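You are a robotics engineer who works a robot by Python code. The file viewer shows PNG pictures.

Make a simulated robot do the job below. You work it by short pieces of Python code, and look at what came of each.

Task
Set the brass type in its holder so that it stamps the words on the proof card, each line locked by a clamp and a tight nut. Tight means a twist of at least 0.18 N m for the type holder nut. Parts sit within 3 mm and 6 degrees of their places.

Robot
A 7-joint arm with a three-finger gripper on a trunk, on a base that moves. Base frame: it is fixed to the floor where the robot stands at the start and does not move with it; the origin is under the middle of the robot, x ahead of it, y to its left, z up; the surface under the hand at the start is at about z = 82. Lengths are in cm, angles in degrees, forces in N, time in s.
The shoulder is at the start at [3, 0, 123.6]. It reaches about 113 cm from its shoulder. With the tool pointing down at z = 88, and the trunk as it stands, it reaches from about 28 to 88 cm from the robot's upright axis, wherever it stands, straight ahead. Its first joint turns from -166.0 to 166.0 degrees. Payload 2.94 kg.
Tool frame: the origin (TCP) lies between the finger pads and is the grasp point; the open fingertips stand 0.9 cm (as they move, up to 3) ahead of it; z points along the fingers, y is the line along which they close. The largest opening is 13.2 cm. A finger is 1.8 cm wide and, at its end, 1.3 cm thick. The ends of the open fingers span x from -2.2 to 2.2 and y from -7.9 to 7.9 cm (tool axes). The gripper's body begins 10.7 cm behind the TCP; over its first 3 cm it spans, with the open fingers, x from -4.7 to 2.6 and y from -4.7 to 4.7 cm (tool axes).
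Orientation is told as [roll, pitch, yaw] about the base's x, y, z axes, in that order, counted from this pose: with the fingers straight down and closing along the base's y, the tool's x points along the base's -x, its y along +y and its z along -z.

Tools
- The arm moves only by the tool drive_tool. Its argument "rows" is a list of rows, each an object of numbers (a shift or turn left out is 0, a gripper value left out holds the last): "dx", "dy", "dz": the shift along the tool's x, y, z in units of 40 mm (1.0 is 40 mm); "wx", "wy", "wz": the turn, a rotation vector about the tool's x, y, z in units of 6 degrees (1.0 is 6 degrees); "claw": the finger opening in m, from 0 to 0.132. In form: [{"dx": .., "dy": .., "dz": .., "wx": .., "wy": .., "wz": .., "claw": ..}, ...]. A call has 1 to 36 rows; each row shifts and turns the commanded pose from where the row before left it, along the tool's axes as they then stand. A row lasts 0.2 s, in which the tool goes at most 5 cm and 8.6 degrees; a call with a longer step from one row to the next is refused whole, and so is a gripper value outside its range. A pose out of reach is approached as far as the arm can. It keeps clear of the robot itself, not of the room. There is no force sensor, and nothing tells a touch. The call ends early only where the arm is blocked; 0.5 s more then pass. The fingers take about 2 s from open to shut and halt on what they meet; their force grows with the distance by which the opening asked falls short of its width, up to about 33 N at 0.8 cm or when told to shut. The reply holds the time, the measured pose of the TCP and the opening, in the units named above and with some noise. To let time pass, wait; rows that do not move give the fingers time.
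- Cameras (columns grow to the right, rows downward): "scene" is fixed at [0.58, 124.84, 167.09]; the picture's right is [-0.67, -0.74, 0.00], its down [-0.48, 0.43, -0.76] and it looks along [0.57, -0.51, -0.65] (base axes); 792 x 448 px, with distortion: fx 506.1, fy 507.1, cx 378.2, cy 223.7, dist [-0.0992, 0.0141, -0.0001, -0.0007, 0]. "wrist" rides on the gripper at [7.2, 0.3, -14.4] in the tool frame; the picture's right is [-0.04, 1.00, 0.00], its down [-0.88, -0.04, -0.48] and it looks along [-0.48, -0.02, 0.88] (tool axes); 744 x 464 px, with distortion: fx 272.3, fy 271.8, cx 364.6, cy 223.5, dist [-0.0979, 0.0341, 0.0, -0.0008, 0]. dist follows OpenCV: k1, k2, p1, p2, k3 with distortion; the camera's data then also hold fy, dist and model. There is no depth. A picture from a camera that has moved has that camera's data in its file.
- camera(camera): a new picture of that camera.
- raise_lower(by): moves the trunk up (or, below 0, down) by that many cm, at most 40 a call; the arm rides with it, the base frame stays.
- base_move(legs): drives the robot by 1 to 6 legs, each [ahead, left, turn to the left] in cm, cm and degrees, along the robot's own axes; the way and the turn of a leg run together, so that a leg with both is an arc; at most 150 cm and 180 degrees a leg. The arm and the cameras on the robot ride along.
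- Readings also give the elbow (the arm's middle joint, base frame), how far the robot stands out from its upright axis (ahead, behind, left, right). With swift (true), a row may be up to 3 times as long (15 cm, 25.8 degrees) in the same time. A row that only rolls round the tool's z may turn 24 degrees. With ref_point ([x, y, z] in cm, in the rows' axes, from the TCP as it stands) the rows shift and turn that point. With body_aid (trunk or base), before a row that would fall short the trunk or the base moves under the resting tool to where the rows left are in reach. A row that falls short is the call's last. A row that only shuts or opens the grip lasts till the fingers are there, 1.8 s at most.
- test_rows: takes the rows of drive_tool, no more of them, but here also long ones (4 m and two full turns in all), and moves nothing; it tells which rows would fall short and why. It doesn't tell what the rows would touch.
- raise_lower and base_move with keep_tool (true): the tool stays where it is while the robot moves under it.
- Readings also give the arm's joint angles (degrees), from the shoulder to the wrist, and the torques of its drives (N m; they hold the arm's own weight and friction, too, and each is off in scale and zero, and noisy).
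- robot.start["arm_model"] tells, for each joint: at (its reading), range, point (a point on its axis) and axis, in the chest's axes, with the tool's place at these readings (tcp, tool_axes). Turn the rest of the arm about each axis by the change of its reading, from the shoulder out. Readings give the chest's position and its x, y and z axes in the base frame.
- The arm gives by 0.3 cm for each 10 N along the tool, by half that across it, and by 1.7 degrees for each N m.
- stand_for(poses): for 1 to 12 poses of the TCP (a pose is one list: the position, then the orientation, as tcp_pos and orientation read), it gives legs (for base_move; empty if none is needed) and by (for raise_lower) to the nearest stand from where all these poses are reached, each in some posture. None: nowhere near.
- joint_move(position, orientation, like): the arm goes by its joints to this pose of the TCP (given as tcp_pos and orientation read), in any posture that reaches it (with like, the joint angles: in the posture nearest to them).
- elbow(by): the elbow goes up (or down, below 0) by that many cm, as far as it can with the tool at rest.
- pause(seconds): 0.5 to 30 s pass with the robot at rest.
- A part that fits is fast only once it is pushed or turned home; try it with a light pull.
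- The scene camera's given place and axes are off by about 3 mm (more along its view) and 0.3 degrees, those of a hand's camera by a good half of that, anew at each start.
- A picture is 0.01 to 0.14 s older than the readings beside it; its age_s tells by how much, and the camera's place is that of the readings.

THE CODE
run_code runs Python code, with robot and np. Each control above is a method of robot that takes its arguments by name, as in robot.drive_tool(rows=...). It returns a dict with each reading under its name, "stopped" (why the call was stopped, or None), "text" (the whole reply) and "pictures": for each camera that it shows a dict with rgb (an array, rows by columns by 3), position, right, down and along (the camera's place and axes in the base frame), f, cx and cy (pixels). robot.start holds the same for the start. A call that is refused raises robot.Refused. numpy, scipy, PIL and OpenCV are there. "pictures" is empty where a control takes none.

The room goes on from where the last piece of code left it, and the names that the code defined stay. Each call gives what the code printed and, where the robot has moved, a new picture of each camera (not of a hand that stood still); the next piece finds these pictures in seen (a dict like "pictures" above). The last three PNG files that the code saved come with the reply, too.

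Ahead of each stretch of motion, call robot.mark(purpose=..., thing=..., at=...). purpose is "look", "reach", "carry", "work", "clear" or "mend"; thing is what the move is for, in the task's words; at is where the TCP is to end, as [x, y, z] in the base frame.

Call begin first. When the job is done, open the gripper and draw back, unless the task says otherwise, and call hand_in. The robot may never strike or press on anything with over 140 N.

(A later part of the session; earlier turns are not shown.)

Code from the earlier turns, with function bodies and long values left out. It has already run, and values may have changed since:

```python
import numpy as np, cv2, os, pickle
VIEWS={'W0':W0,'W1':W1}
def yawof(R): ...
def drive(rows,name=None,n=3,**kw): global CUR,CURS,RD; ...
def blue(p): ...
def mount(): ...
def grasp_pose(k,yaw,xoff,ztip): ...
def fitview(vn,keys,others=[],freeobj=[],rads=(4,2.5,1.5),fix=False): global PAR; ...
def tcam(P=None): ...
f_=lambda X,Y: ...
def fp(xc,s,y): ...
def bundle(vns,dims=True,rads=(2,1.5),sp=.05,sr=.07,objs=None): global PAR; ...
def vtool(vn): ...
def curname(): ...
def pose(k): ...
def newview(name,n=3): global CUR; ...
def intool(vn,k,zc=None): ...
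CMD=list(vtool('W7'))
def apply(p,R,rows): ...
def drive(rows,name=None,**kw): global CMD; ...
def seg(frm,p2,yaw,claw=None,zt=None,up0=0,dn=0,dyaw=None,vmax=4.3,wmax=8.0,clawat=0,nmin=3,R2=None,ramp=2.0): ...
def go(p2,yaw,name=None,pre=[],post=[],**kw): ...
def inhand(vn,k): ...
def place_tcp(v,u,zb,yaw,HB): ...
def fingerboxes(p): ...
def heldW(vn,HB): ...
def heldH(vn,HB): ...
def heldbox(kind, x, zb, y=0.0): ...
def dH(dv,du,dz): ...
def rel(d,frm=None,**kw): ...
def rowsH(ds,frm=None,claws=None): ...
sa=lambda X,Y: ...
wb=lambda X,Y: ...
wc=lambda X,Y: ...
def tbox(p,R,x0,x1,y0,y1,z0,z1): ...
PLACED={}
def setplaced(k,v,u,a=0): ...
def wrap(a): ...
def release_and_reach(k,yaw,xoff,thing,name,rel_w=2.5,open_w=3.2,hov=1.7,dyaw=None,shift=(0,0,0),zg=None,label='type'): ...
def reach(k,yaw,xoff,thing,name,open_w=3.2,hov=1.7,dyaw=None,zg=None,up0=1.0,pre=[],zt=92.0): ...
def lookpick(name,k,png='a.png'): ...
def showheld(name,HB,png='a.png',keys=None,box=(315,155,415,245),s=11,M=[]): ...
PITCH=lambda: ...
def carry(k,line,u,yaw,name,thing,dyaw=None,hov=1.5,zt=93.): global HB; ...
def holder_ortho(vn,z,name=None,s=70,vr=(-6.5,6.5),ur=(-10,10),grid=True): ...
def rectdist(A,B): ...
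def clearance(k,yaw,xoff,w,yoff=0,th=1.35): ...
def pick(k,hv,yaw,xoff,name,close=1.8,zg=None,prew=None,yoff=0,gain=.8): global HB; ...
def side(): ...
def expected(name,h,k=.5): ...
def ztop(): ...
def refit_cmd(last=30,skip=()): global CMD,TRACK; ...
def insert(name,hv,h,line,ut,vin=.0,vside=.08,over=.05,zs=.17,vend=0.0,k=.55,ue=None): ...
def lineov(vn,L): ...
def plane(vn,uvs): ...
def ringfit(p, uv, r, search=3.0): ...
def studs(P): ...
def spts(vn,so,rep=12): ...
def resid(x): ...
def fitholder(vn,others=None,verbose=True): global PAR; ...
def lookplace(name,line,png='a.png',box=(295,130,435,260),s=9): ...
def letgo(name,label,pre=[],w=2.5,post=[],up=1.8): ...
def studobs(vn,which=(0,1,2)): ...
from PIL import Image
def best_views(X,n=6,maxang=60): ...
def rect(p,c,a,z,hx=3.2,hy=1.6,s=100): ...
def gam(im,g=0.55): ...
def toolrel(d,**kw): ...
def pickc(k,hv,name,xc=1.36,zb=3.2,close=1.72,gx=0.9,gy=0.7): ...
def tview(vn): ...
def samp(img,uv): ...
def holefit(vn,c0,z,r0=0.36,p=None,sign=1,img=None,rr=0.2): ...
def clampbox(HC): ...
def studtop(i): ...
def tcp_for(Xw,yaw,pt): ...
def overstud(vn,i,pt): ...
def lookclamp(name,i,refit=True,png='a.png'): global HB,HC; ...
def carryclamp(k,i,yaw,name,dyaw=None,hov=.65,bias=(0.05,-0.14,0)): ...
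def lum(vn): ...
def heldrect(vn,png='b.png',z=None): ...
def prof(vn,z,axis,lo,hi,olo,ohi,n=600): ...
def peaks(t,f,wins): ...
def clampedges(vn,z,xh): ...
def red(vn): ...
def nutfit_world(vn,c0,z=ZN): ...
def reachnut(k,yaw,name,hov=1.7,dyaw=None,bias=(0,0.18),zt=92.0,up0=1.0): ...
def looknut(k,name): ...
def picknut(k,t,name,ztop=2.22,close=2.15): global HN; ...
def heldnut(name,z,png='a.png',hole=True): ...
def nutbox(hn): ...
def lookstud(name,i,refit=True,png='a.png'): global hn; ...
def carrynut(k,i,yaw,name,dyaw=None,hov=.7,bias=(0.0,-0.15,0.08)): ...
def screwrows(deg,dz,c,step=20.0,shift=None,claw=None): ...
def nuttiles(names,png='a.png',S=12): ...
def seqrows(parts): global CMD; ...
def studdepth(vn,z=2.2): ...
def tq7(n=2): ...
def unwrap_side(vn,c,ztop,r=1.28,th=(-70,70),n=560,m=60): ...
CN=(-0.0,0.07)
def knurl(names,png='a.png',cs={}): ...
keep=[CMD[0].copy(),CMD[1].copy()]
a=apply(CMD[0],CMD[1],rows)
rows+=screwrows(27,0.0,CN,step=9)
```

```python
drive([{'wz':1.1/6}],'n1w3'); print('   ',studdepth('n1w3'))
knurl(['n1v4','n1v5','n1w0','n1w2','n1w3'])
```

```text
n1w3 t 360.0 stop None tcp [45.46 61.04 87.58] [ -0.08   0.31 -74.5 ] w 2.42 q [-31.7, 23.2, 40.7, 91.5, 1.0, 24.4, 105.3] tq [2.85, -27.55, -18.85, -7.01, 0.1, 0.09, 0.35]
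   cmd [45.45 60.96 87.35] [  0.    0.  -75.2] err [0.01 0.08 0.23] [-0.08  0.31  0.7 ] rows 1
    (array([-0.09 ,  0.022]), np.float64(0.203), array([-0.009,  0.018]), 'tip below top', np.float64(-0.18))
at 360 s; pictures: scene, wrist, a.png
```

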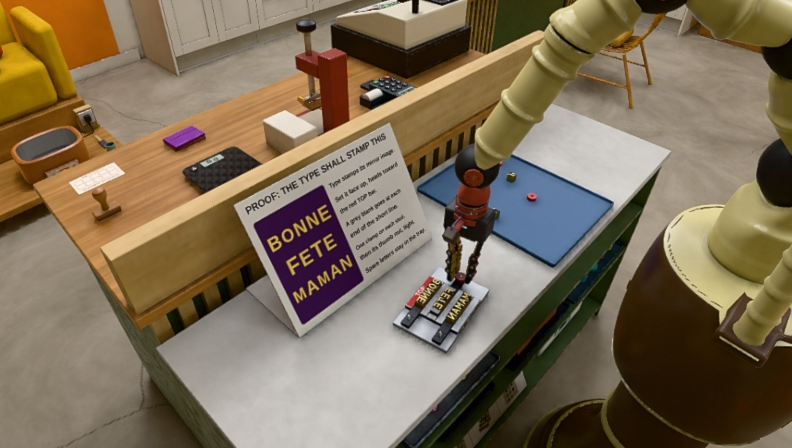

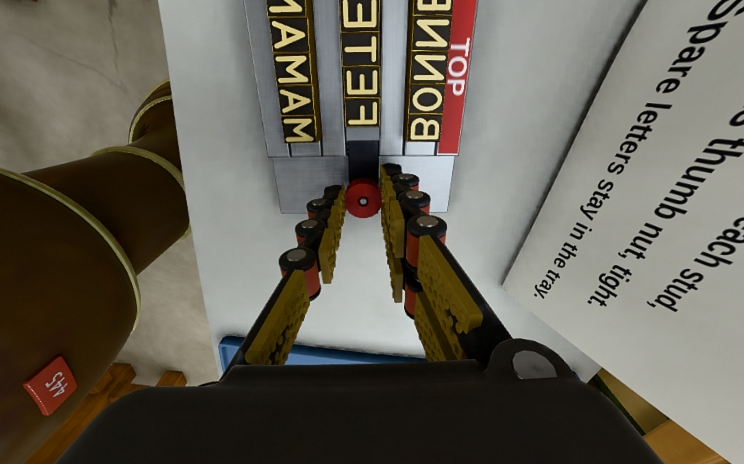

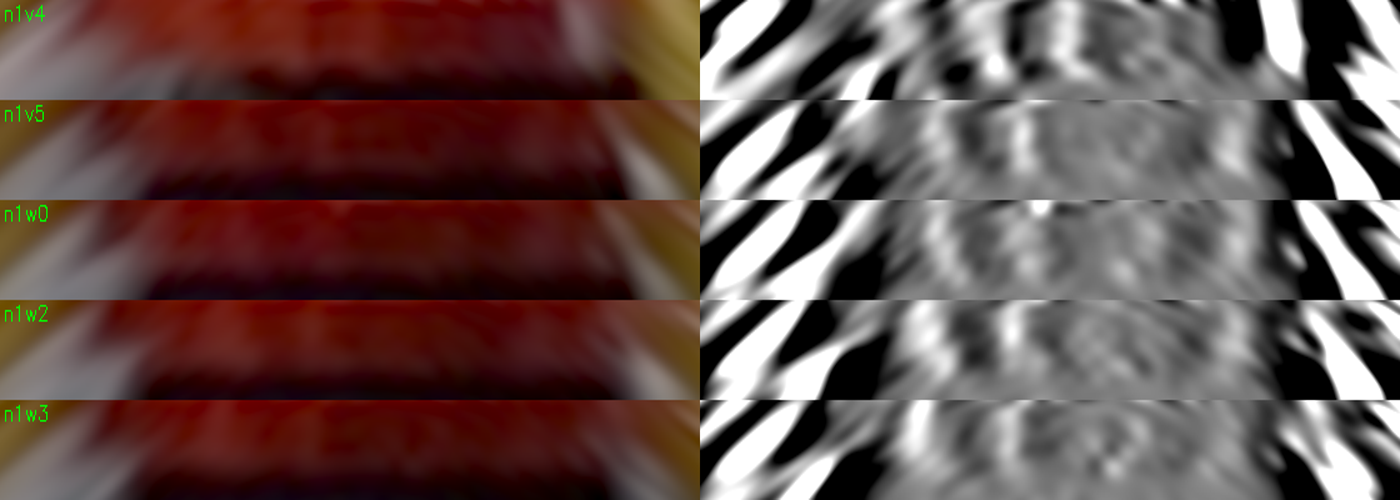

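```python
print(pose('P'),pose('R'),pose('L'))
letgo('n1r','thumb nut',w=3.3,up=1.5)
Image.fromarray(gam(np.asarray(VIEWS['n1r']['rgb']),.7)[60:240,250:470]).resize((1100,900),Image.BICUBIC).save('b.png')
t=reachnut('n2',75,'n2h',dyaw=wrap(75-yawof(CMD[1])))
```

```text
[61.77, 20.2, 182.56] [73.37, 20.94, 182.93] [54.9, 36.61, 181.48]
n1r t 361.9 stop None tcp [45.45 60.78 88.97] [ 6.000e-02 -1.900e-01 -7.509e+01] w 3.33 q [-31.9, 21.5, 40.2, 92.4, -0.3, 25.6, 107.2] tq [0.02, -27.06, -18.68, -7.17, 0.18, 0.06, 0.02]
   cmd [45.45 60.96 88.85] [  0.    0.  -75.2] err [-0.   -0.18  0.12] [ 0.06 -0.19  0.11] rows 5
n1r rms 0.38 [-0.05, 0.03, 0.07, 0.0, -0.03, 0.02] studs [(1, [0.5, 0.5])]
n2h t 367.5 stop None tcp [52.97 22.9  87.62] [ 0.11  0.31 74.84] w 3.52 q [11.3, 23.7, 40.4, 90.5, -0.5, 25.3, -85.7] tq [-0.57, -28.37, -18.51, -6.37, 0.2, 0.16, 0.04]
   cmd [52.86 23.04 87.47] [ 0.  0. 75.] err [ 0.11 -0.14  0.15] [ 0.11  0.31 -0.16] rows 22
n2h rms 0.2 120.0 {'n2h/0': -0.0, 'n2h/1': -0.01, 'n2h/2': 0.03, 'n2h/3': 0.02, 'n2h/4': -0.01, 'n2h/5': 0.0}
hole [52.89 22.83] 0.366 outer [52.87 22.84] 1.255 0.011 0.019
nut top in tool [0.06 0.05 4.07]
at 367 s; pictures: scene, wrist, b.png, a.png
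```

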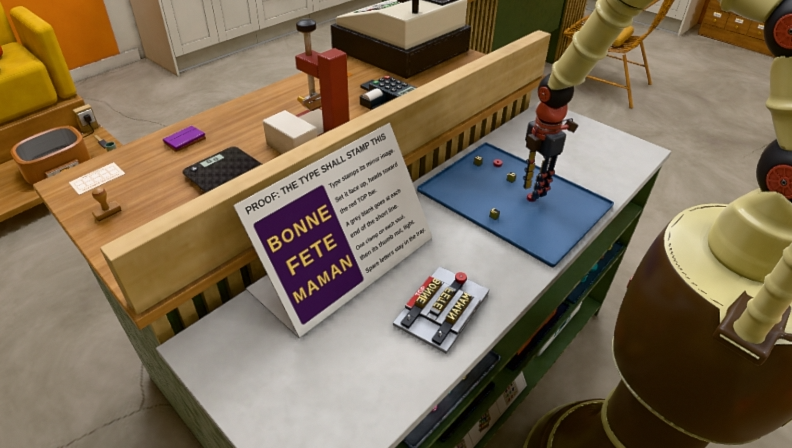

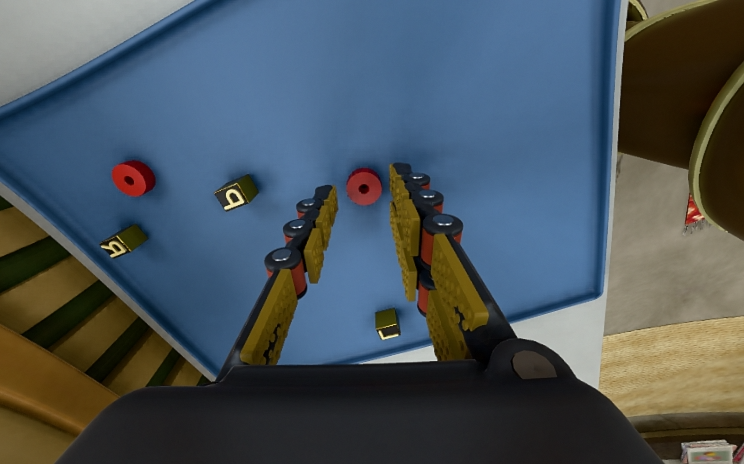

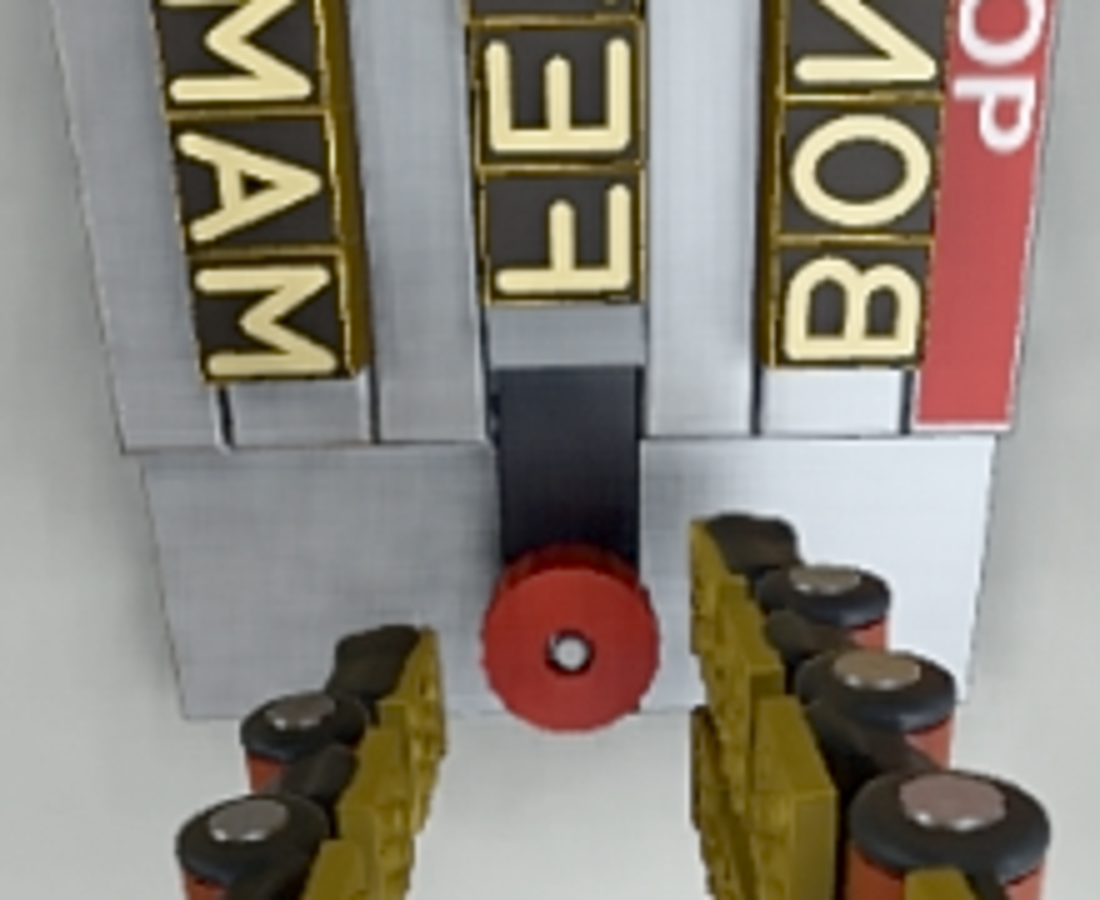

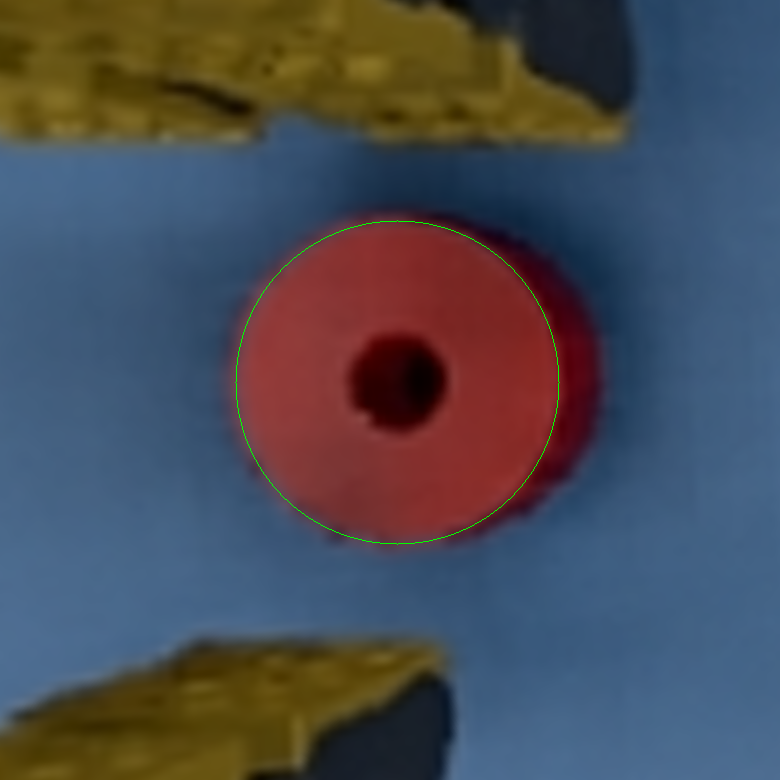

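```python
hn,so=picknut('n2',t,'n2g')
```

```text
n2g t 369.5 stop None tcp [52.93 22.89 85.81] [ 6.000e-02 -1.500e-01  7.485e+01] w 2.45 q [11.5, 25.6, 41.2, 89.5, 0.6, 23.5, -86.9] tq [0.17, -28.46, -18.19, -6.25, 0.14, 0.08, 0.02]
   cmd [52.83 22.99 85.62] [ 0.  0. 75.] err [ 0.1  -0.11  0.19] [ 0.06 -0.15 -0.15] rows 5
n2g rms 0.17 124.0 {'n2g/0': -0.04, 'n2g/1': -0.03, 'n2g/2': -0.03, 'n2g/3': -0.01, 'n2g/4': 0.04, 'n2g/5': 0.0}
n2g z 2.2 hole [0.02  0.087] 0.371 0.016 outer [0.018 0.096 1.253]
at 370 s; pictures: scene, wrist, a.png
```

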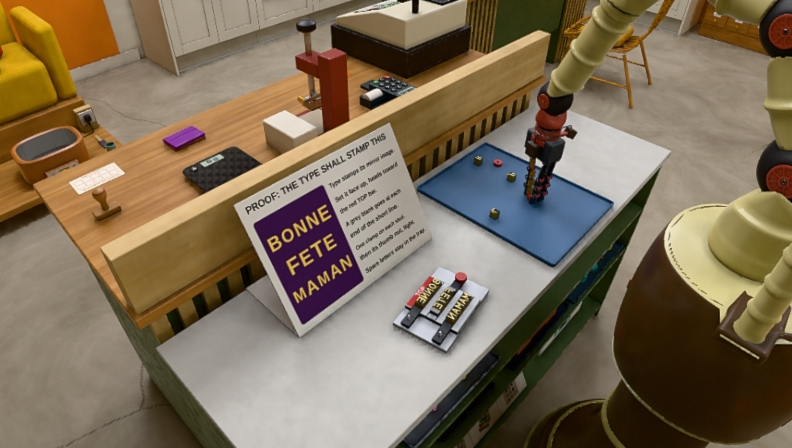

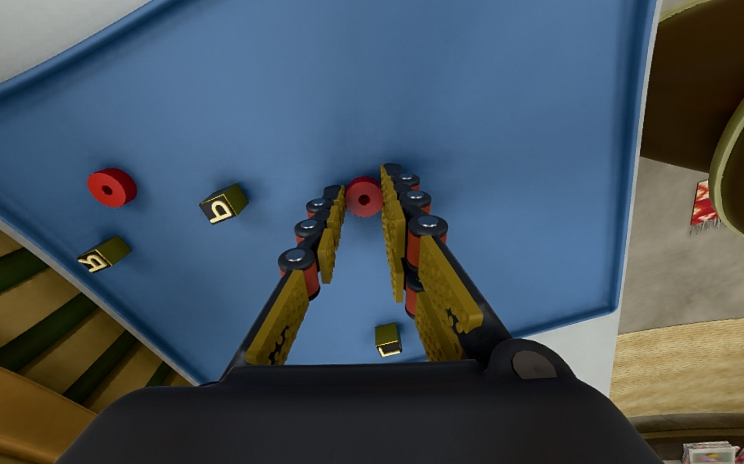

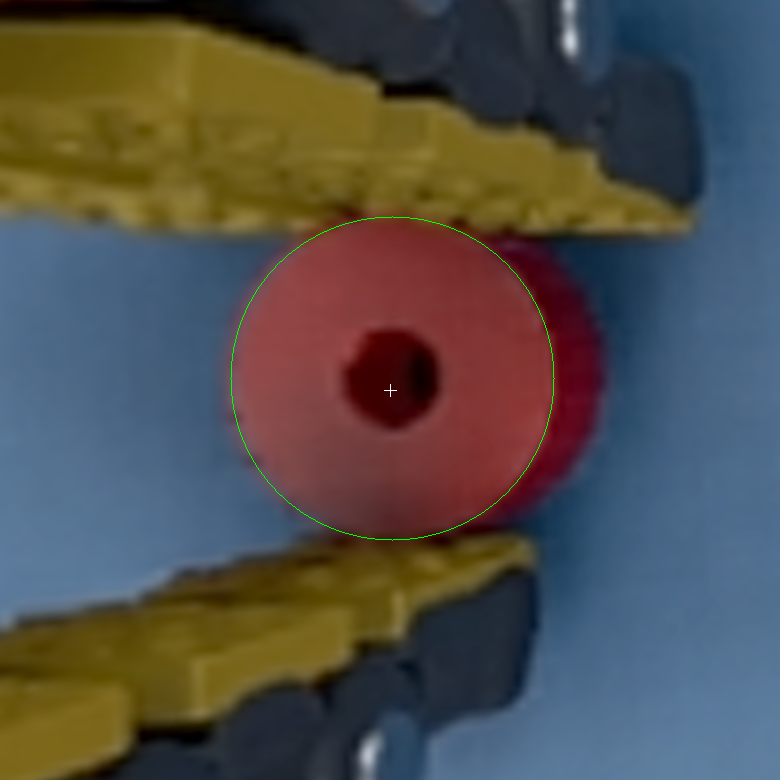

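```python
d=carrynut('n2',2,211.5,'n2p',dyaw=136.5,hov=.6,bias=(0.0,-0.08,0.03))
showheld('n2p',nutbox(hn),png='c.png',keys=['H']+list(PLACED),box=(300,40,600,260),s=5)
```

```text
n2p t 374.3 stop None tcp [38.11 75.61 89.24] [ 6.0000e-02 -9.0000e-02 -1.4809e+02] w 2.45 q [-48.7, 25.6, 38.0, 86.7, 0.1, 29.4, -163.2] tq [-0.14, -29.64, -18.99, -7.53, 0.1, 0.04, 0.02]
   cmd [38.08 75.55 88.93] [   0.     0.  -148.5] err [0.04 0.06 0.31] [ 0.06 -0.09  0.41] rows 21
n2p rms 0.32 [0.06, -0.12, -0.04, 0.02, -0.07, -0.09] studs [(0, [0.2, -0.1])]
hole-stud (v,u,z) [0.096 0.01  0.834] vis-cmd inH [ 0.1  -0.07  0.26] [ 8.0000e-02 -3.0000e-02 -1.4818e+02]
at 374 s; pictures: scene, wrist, a.png, c.png
```

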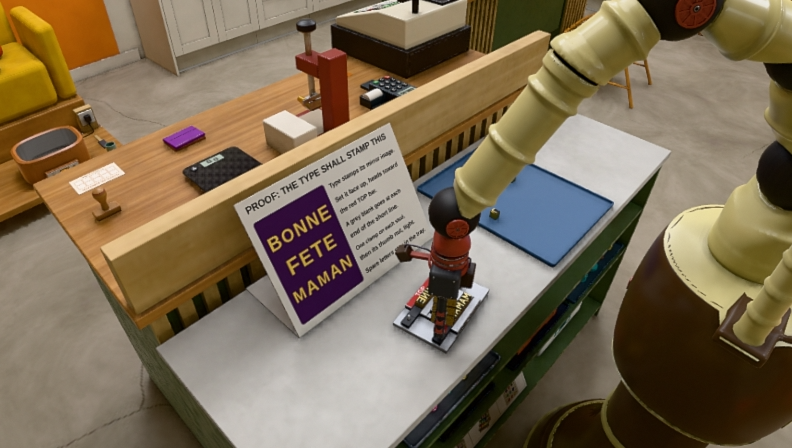

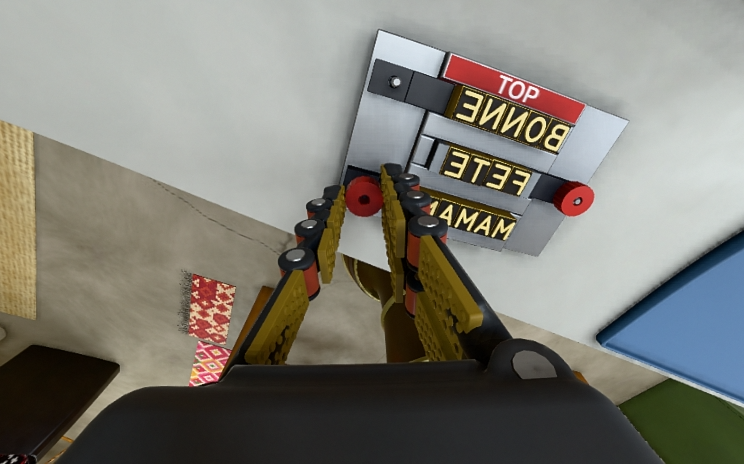

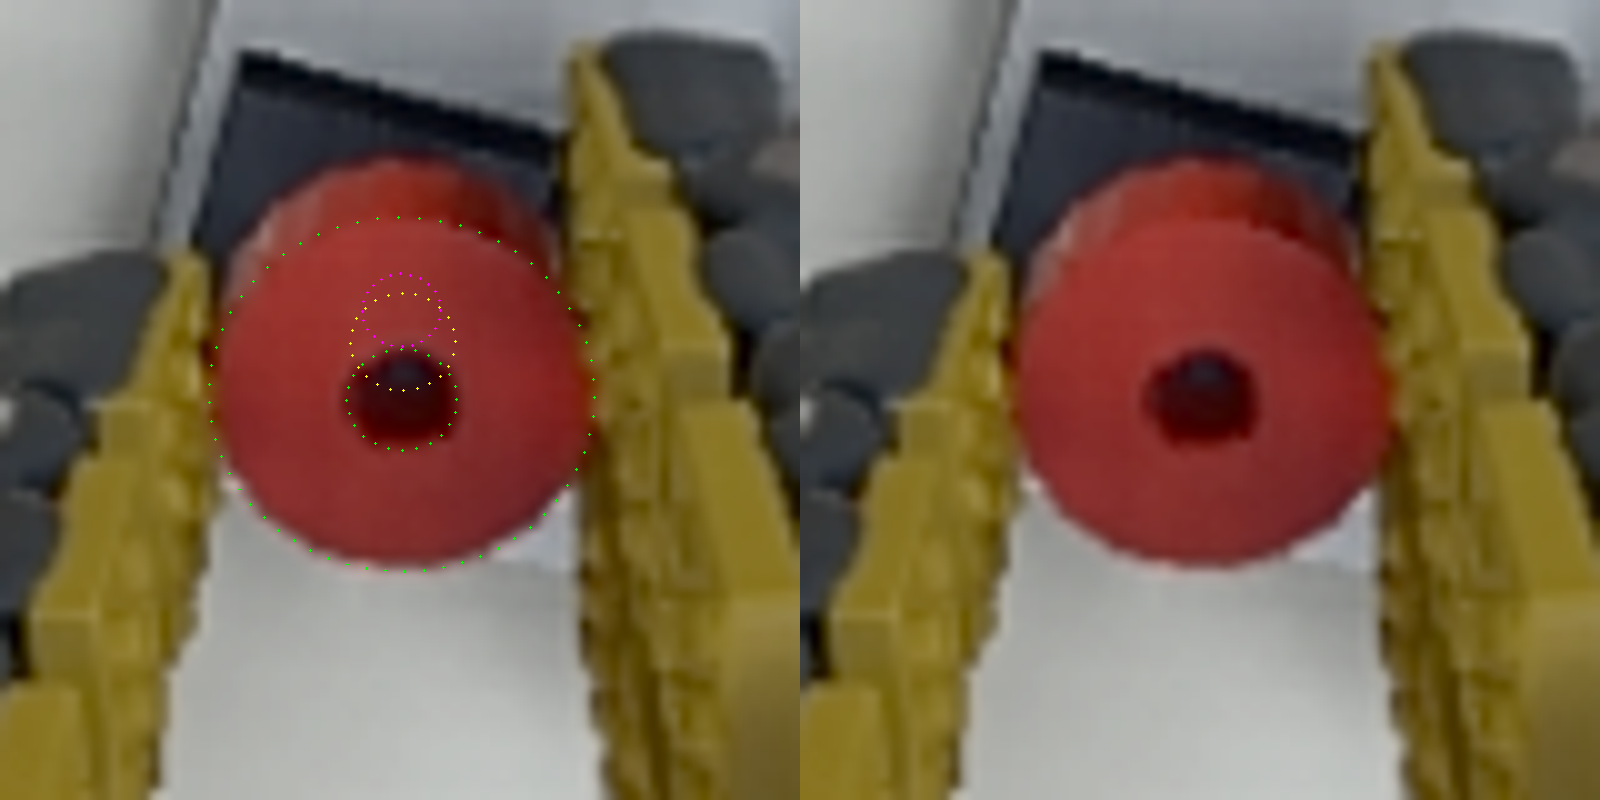

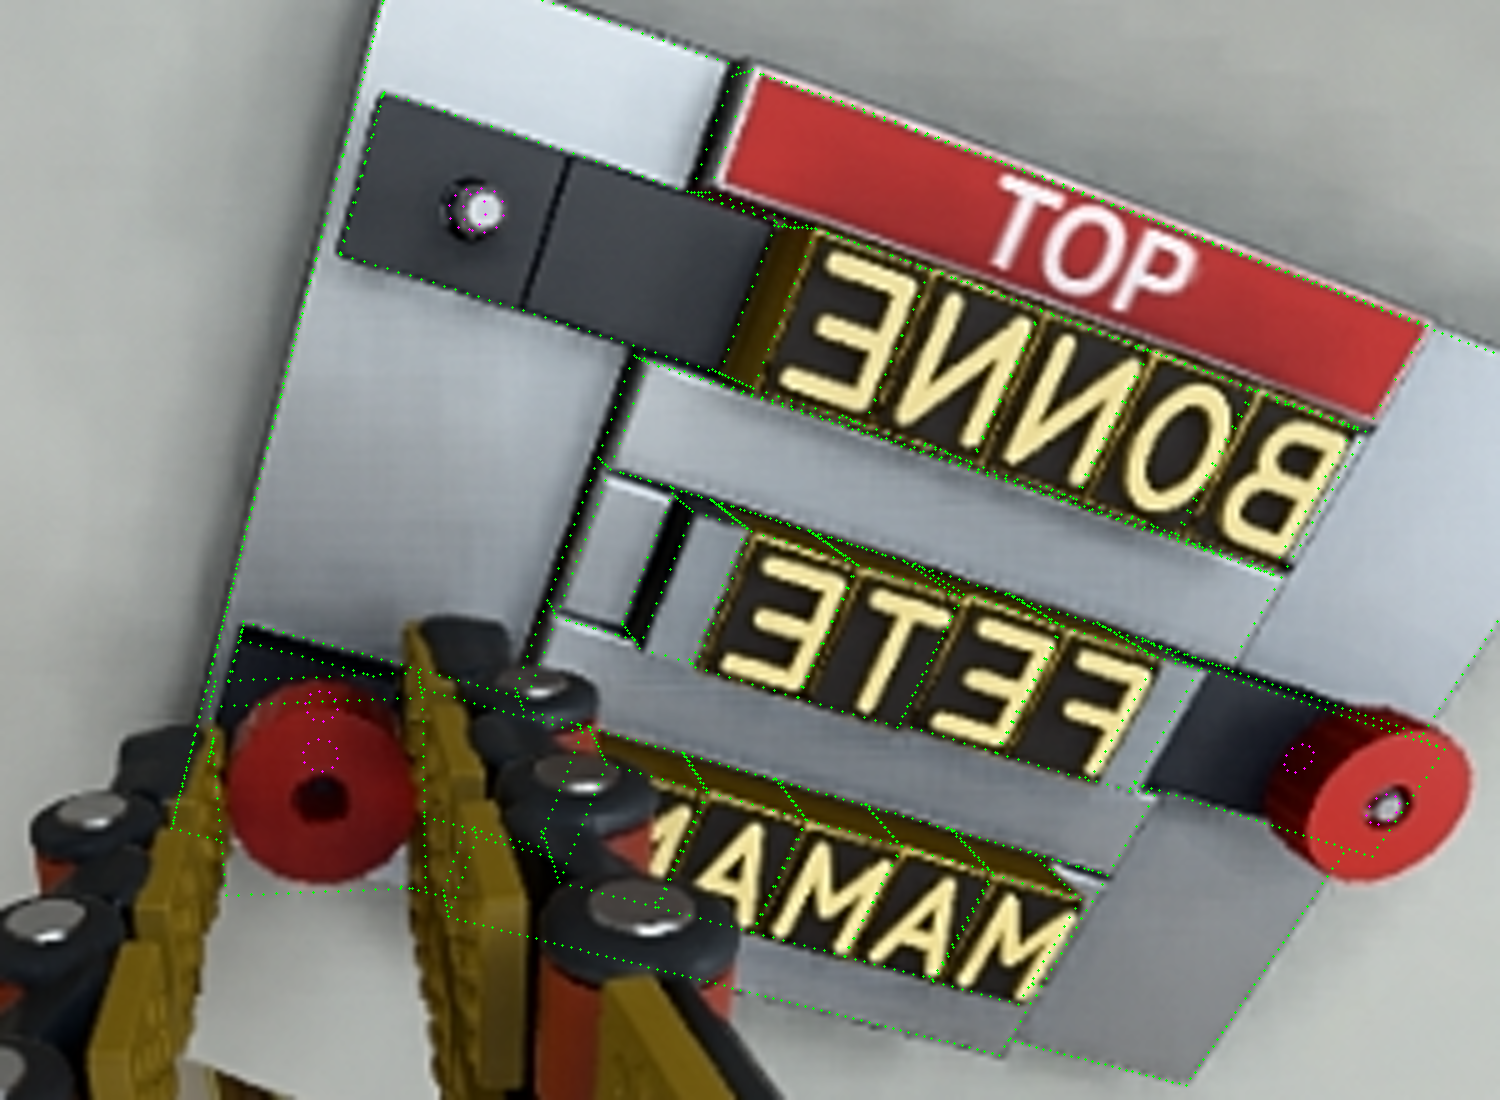

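```python
drive(rowsH([(-0.06,0.0,-0.25),(-0.025,0.0,-0.25),(0,0,-0.12)]),'n2q')
d=lookstud('n2q',2)
```

```text
n2q t 375.6 stop None tcp [38.   75.59 88.51] [ 0.0000e+00  1.0000e-02 -1.4843e+02] w 2.45 q [-48.8, 26.1, 38.4, 86.5, 0.0, 28.7, -162.9] tq [0.31, -29.52, -18.58, -7.05, 0.21, 0.05, -0.05]
   cmd [37.99 75.53 88.31] [   0.     0.  -148.5] err [0.   0.06 0.2 ] [0.   0.01 0.07] rows 3
n2q rms 0.3 [0.02, -0.04, 0.03, -0.01, -0.07, 0.11] studs [(0, [0.4, -0.3])]
hole-stud (v,u,z) [-0.032  0.08   0.167] vis-cmd inH [0.05 0.   0.22] [ 4.0000e-02  6.0000e-02 -1.4832e+02]
at 376 s; pictures: scene, wrist, a.png
```

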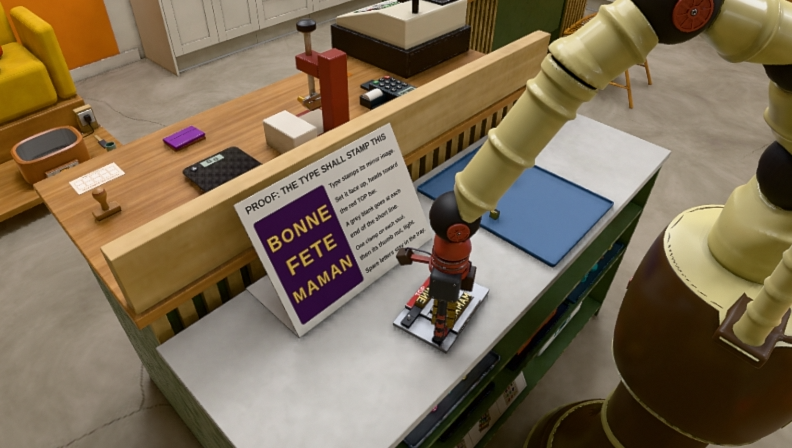

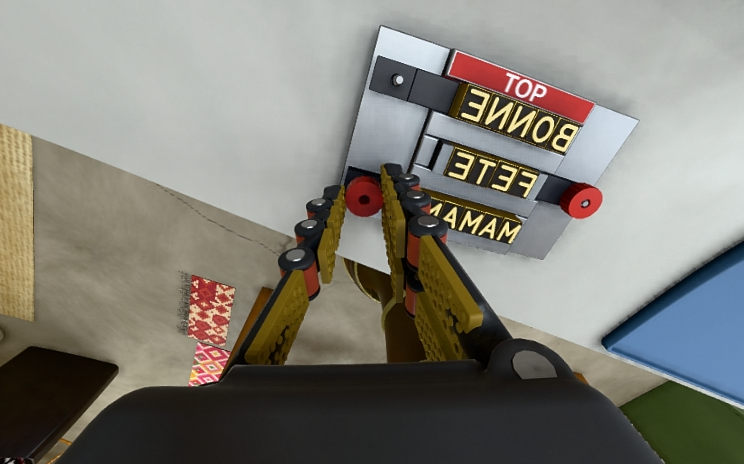

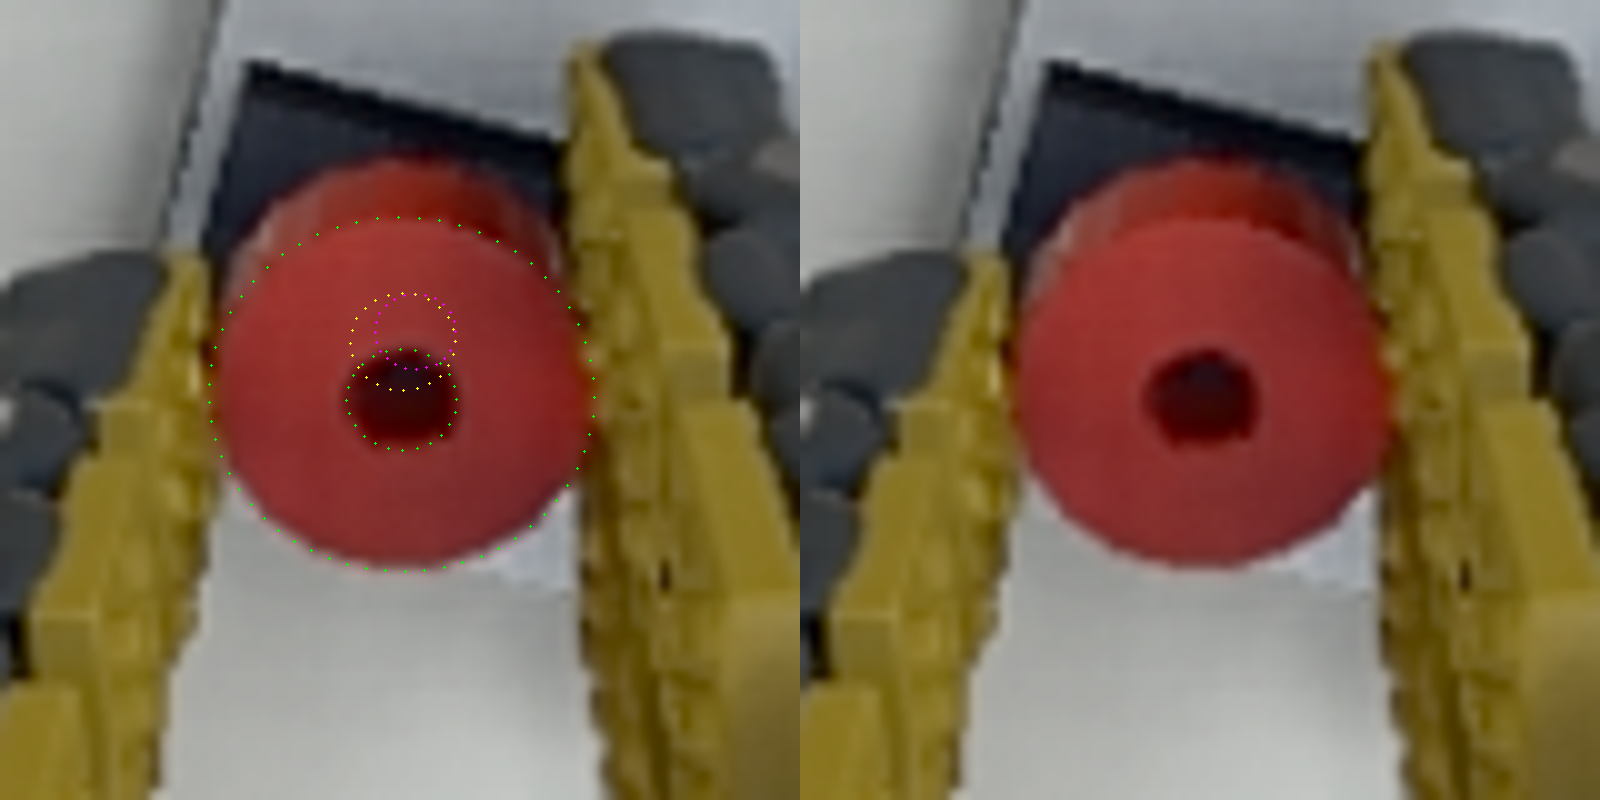

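```python
drive(rowsH([(0.02,-0.07,-0.06),(0.0,0.0,-0.17),(0,0,-0.18),(0,0,-0.17),(0,0,-0.1)]),'n2q2')
d=lookstud('n2q2',2); print(studdepth('n2q2'))
```

```text
n2q2 t 376.8 stop None tcp [38.27 75.42 87.96] [-3.000e-02  5.000e-02 -1.483e+02] w 2.45 q [-48.7, 26.6, 38.6, 86.4, 0.2, 28.0, -163.2] tq [0.57, -26.54, -16.16, -5.37, 0.15, 0.6, -0.02]
   cmd [38.03 75.46 87.63] [   0.     0.  -148.5] err [ 0.24 -0.04  0.33] [-0.03  0.05  0.2 ] rows 5
n2q2 rms 0.32 [-0.18, 0.04, -0.03, 0.03, -0.01, 0.02] studs [(0, [0.5, -0.3])]
hole-stud (v,u,z) [-0.004 -0.001 -0.429] vis-cmd inH [ 0.06 -0.02  0.3 ] [-6.0000e-02  8.0000e-02 -1.4828e+02]
(array([0.219, 0.097]), np.float64(0.188), array([0.131, 0.088]), 'tip below top', np.float64(0.21))
at 377 s; pictures: scene, wrist, a.png
```

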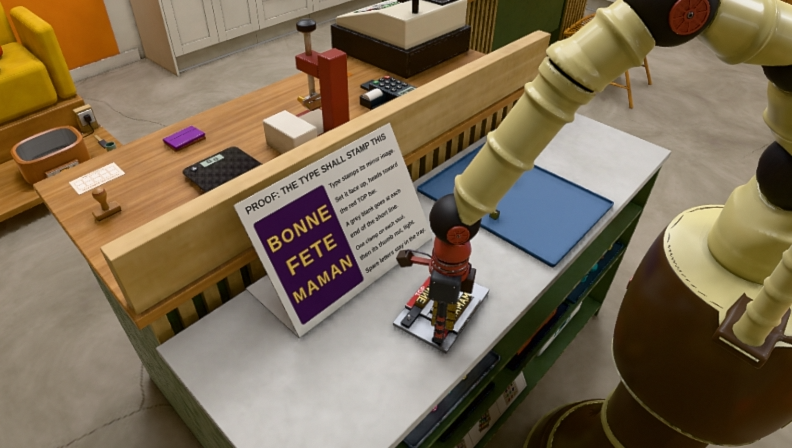

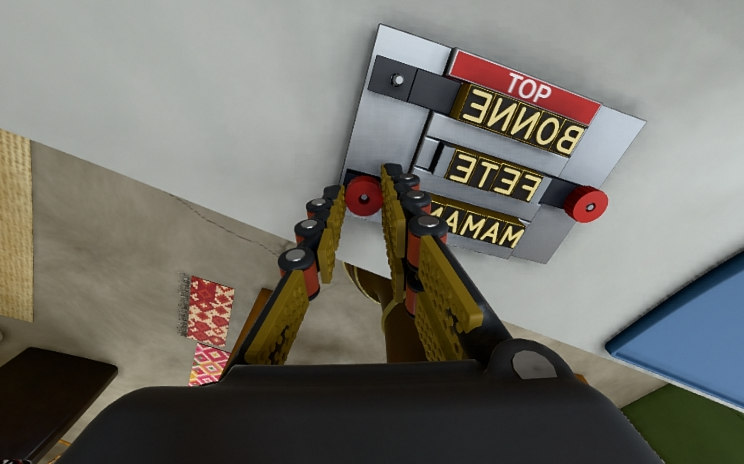

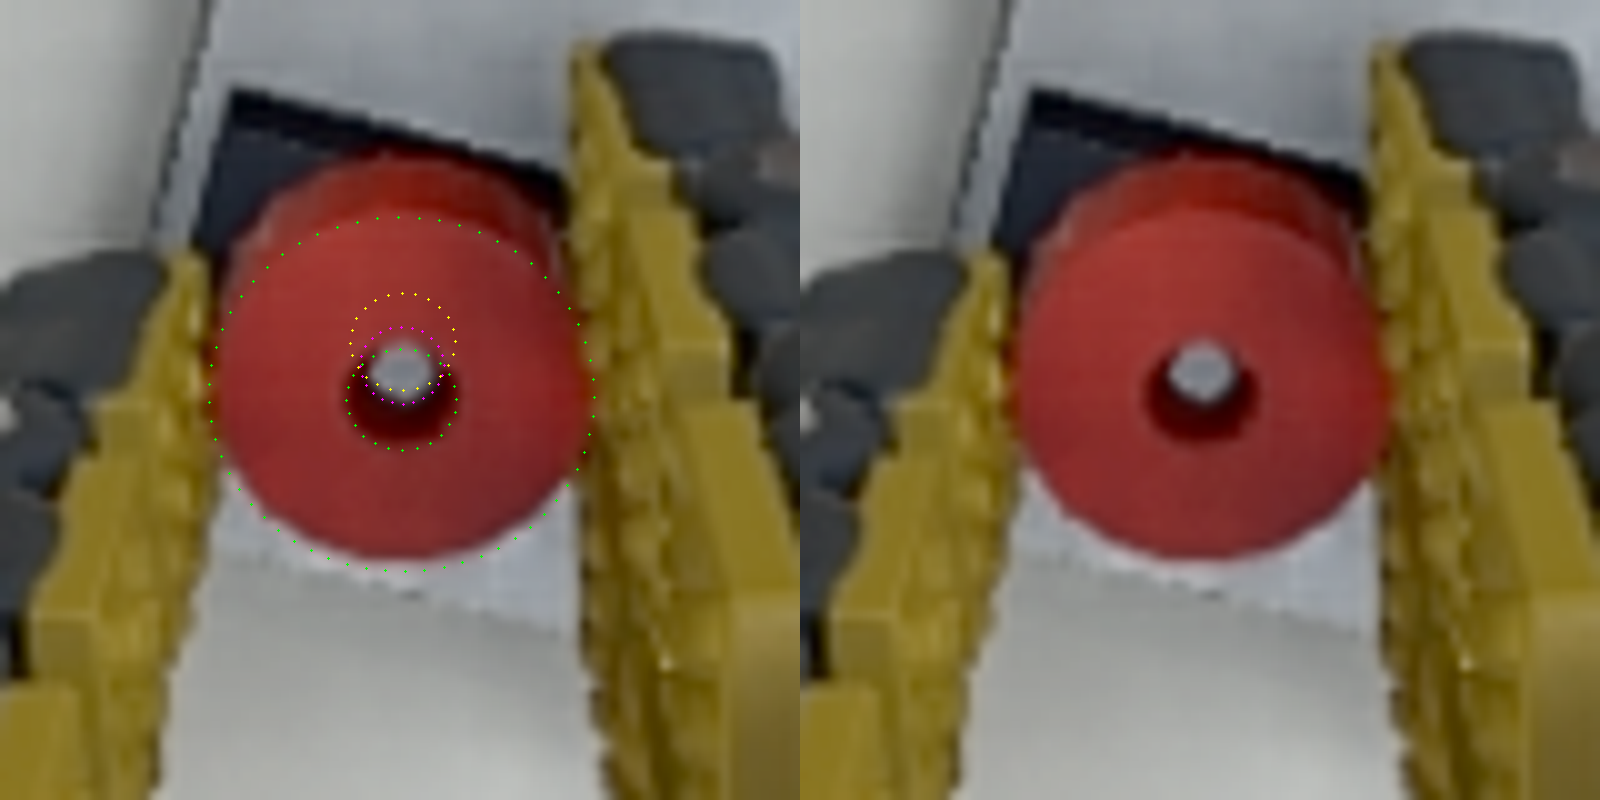

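```python
CN=(0.01,0.08)
robot.mark(purpose='work',thing='thumb nut',at=[38.1,75.45,87.45])
drive(screwrows(326,0.05,CN,step=23),'n2t1'); print(studdepth('n2t1'))
nuttiles(['n2q2','n2t1'],S=12)
```

```text
n2t1 t 380.5 stop None tcp [38.17 75.61 87.76] [ 1.7000e-01  1.0000e-02 -1.1436e+02] w 2.45 q [-48.8, 26.5, 39.0, 86.1, -0.3, 28.0, 163.5] tq [-2.01, -28.42, -16.73, -4.86, 0.64, 1.13, -0.01]
   cmd [38.   75.42 87.58] [   0.     0.  -114.5] err [0.17 0.19 0.18] [0.17 0.01 0.14] rows 16
(array([0.091, 0.115]), np.float64(0.19), array([-0.002,  0.193]), 'tip below top', np.float64(0.22))
at 380 s; pictures: scene, wrist, a.png
```

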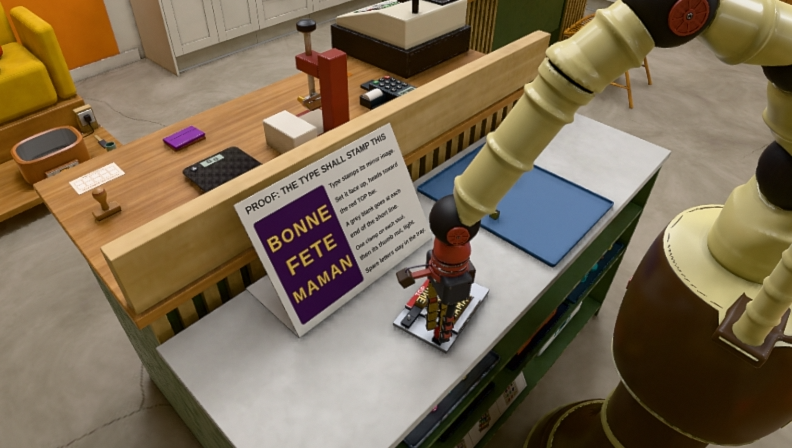

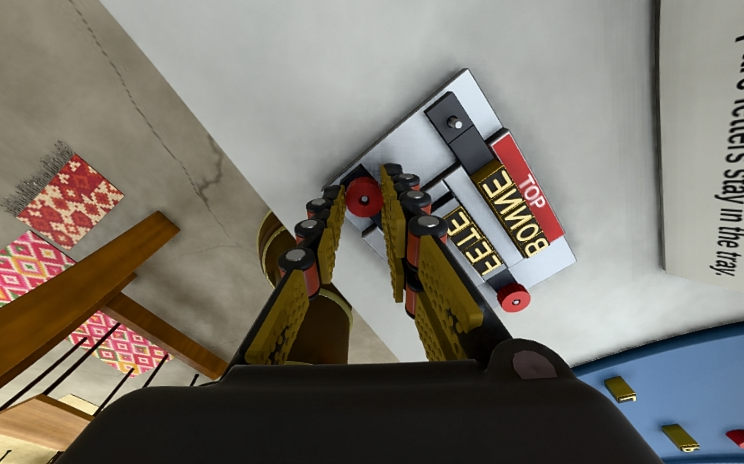

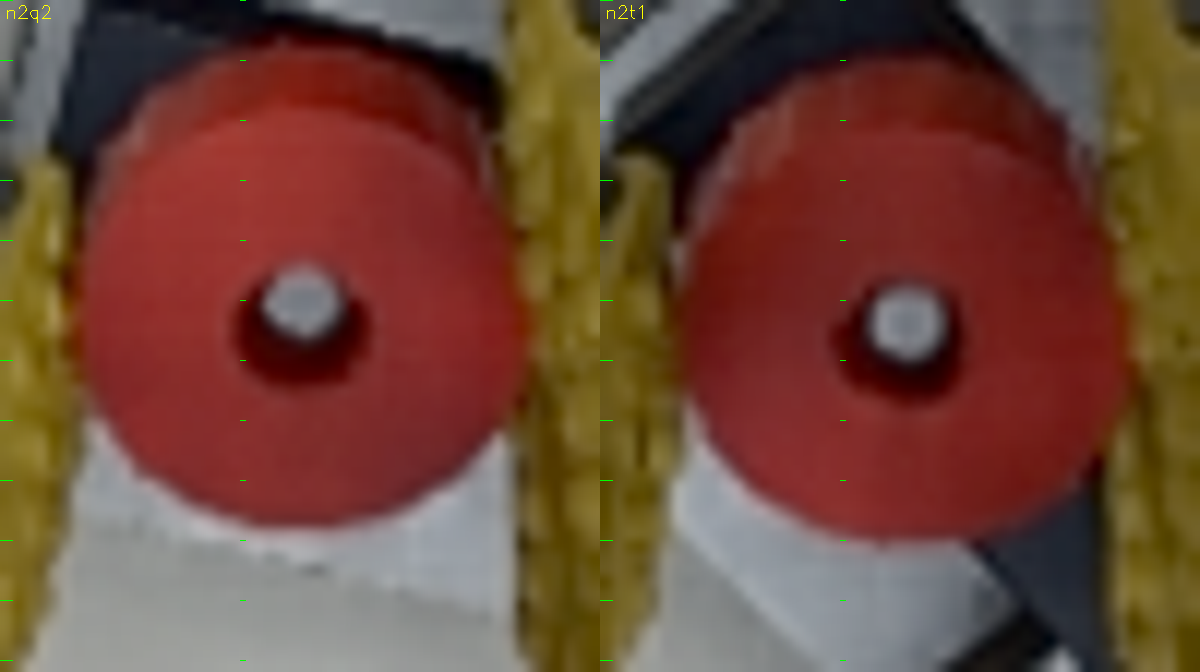

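```python
CN=(-0.01,0.07)
def stroke(name,shift=None,dz0=0.01,dz=0.07,deg=326,close=2.1,back=326):
    rows=seqrows([('claw',3.1),('screw',-back,dz0,shift,23.5),('claw',close),('screw',deg,dz,None,23)])
    drive(rows,name); print('   ',studdepth(name))
stroke('n2t2',shift=(0.1,0.06,0))
nuttiles(['n2t1','n2t2'],S=12)
```

```text
n2t2 t 388.7 stop None tcp [38.19 75.45 87.75] [ 1.3000e-01  1.0000e-02 -1.1446e+02] w 2.45 q [-48.7, 26.5, 39.1, 85.9, -0.2, 28.1, 163.4] tq [0.54, -28.71, -18.21, -6.07, 0.21, 0.73, 0.0]
   cmd [38.1  75.48 87.5 ] [   0.     0.  -114.5] err [ 0.09 -0.03  0.25] [0.13 0.01 0.04] rows 33
    (array([0.104, 0.09 ]), np.float64(0.197), array([0.05 , 0.186]), 'tip below top', np.float64(0.13))
at 389 s; pictures: scene, wrist, a.png
```

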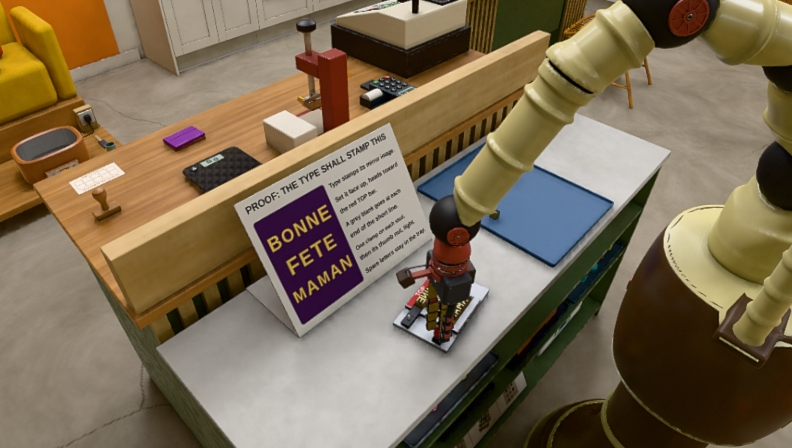

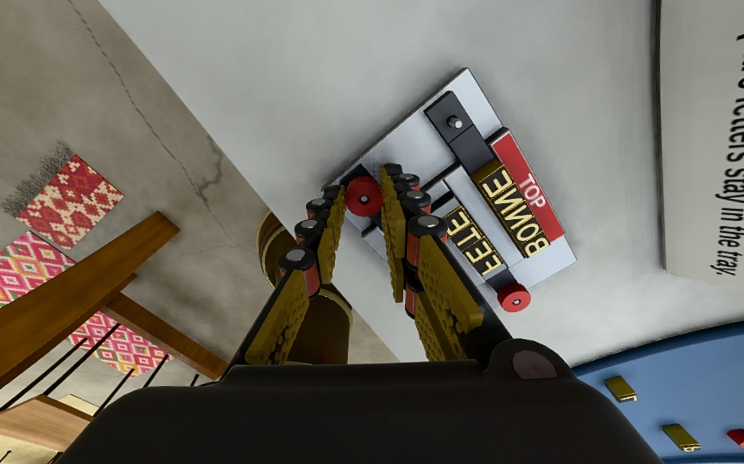

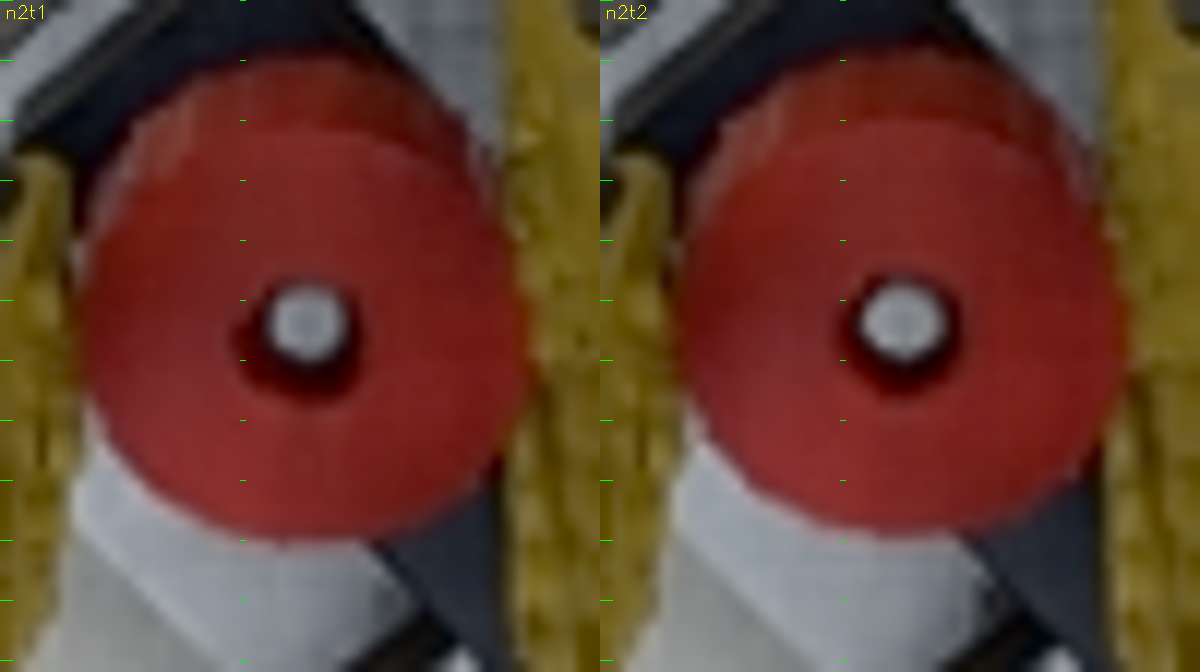

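```python
stroke('n2t3',shift=(0.03,0.0,0),dz0=0.06,dz=0.08)
if RD['joint torques'][6]<0.12: stroke('n2t4',dz0=0.02,dz=0.08)
nuttiles(['n2t2','n2t3','n2t4'],S=10)
```

```text
n2t3 t 397.2 stop None tcp [38.11 75.4  87.67] [ 2.1000e-01  6.0000e-02 -1.1419e+02] w 2.42 q [-48.7, 26.4, 39.3, 85.9, -0.4, 27.9, 163.2] tq [0.4, -27.85, -16.87, -5.56, 0.26, 0.44, -0.06]
   cmd [38.13 75.48 87.36] [   0.     0.  -114.5] err [-0.03 -0.09  0.31] [0.21 0.06 0.31] rows 33
    (array([0.149, 0.055]), np.float64(0.196), array([0.129, 0.17 ]), 'tip below top', np.float64(0.05))
n2t4 t 405.5 stop None tcp [38.11 75.42 87.58] [ 2.7000e-01  4.0000e-02 -1.1415e+02] w 2.42 q [-48.8, 26.7, 39.3, 85.7, -0.5, 27.9, 163.4] tq [-1.9, -27.72, -18.06, -6.51, 0.8, 0.38, -0.14]
   cmd [38.13 75.48 87.26] [   0.     0.  -114.5] err [-0.02 -0.07  0.32] [0.27 0.04 0.35] rows 33
    (array([0.072, 0.02 ]), np.float64(0.208), array([0.072, 0.157]), 'tip below top', np.float64(0.0))
at 405 s; pictures: scene, wrist, a.png
```

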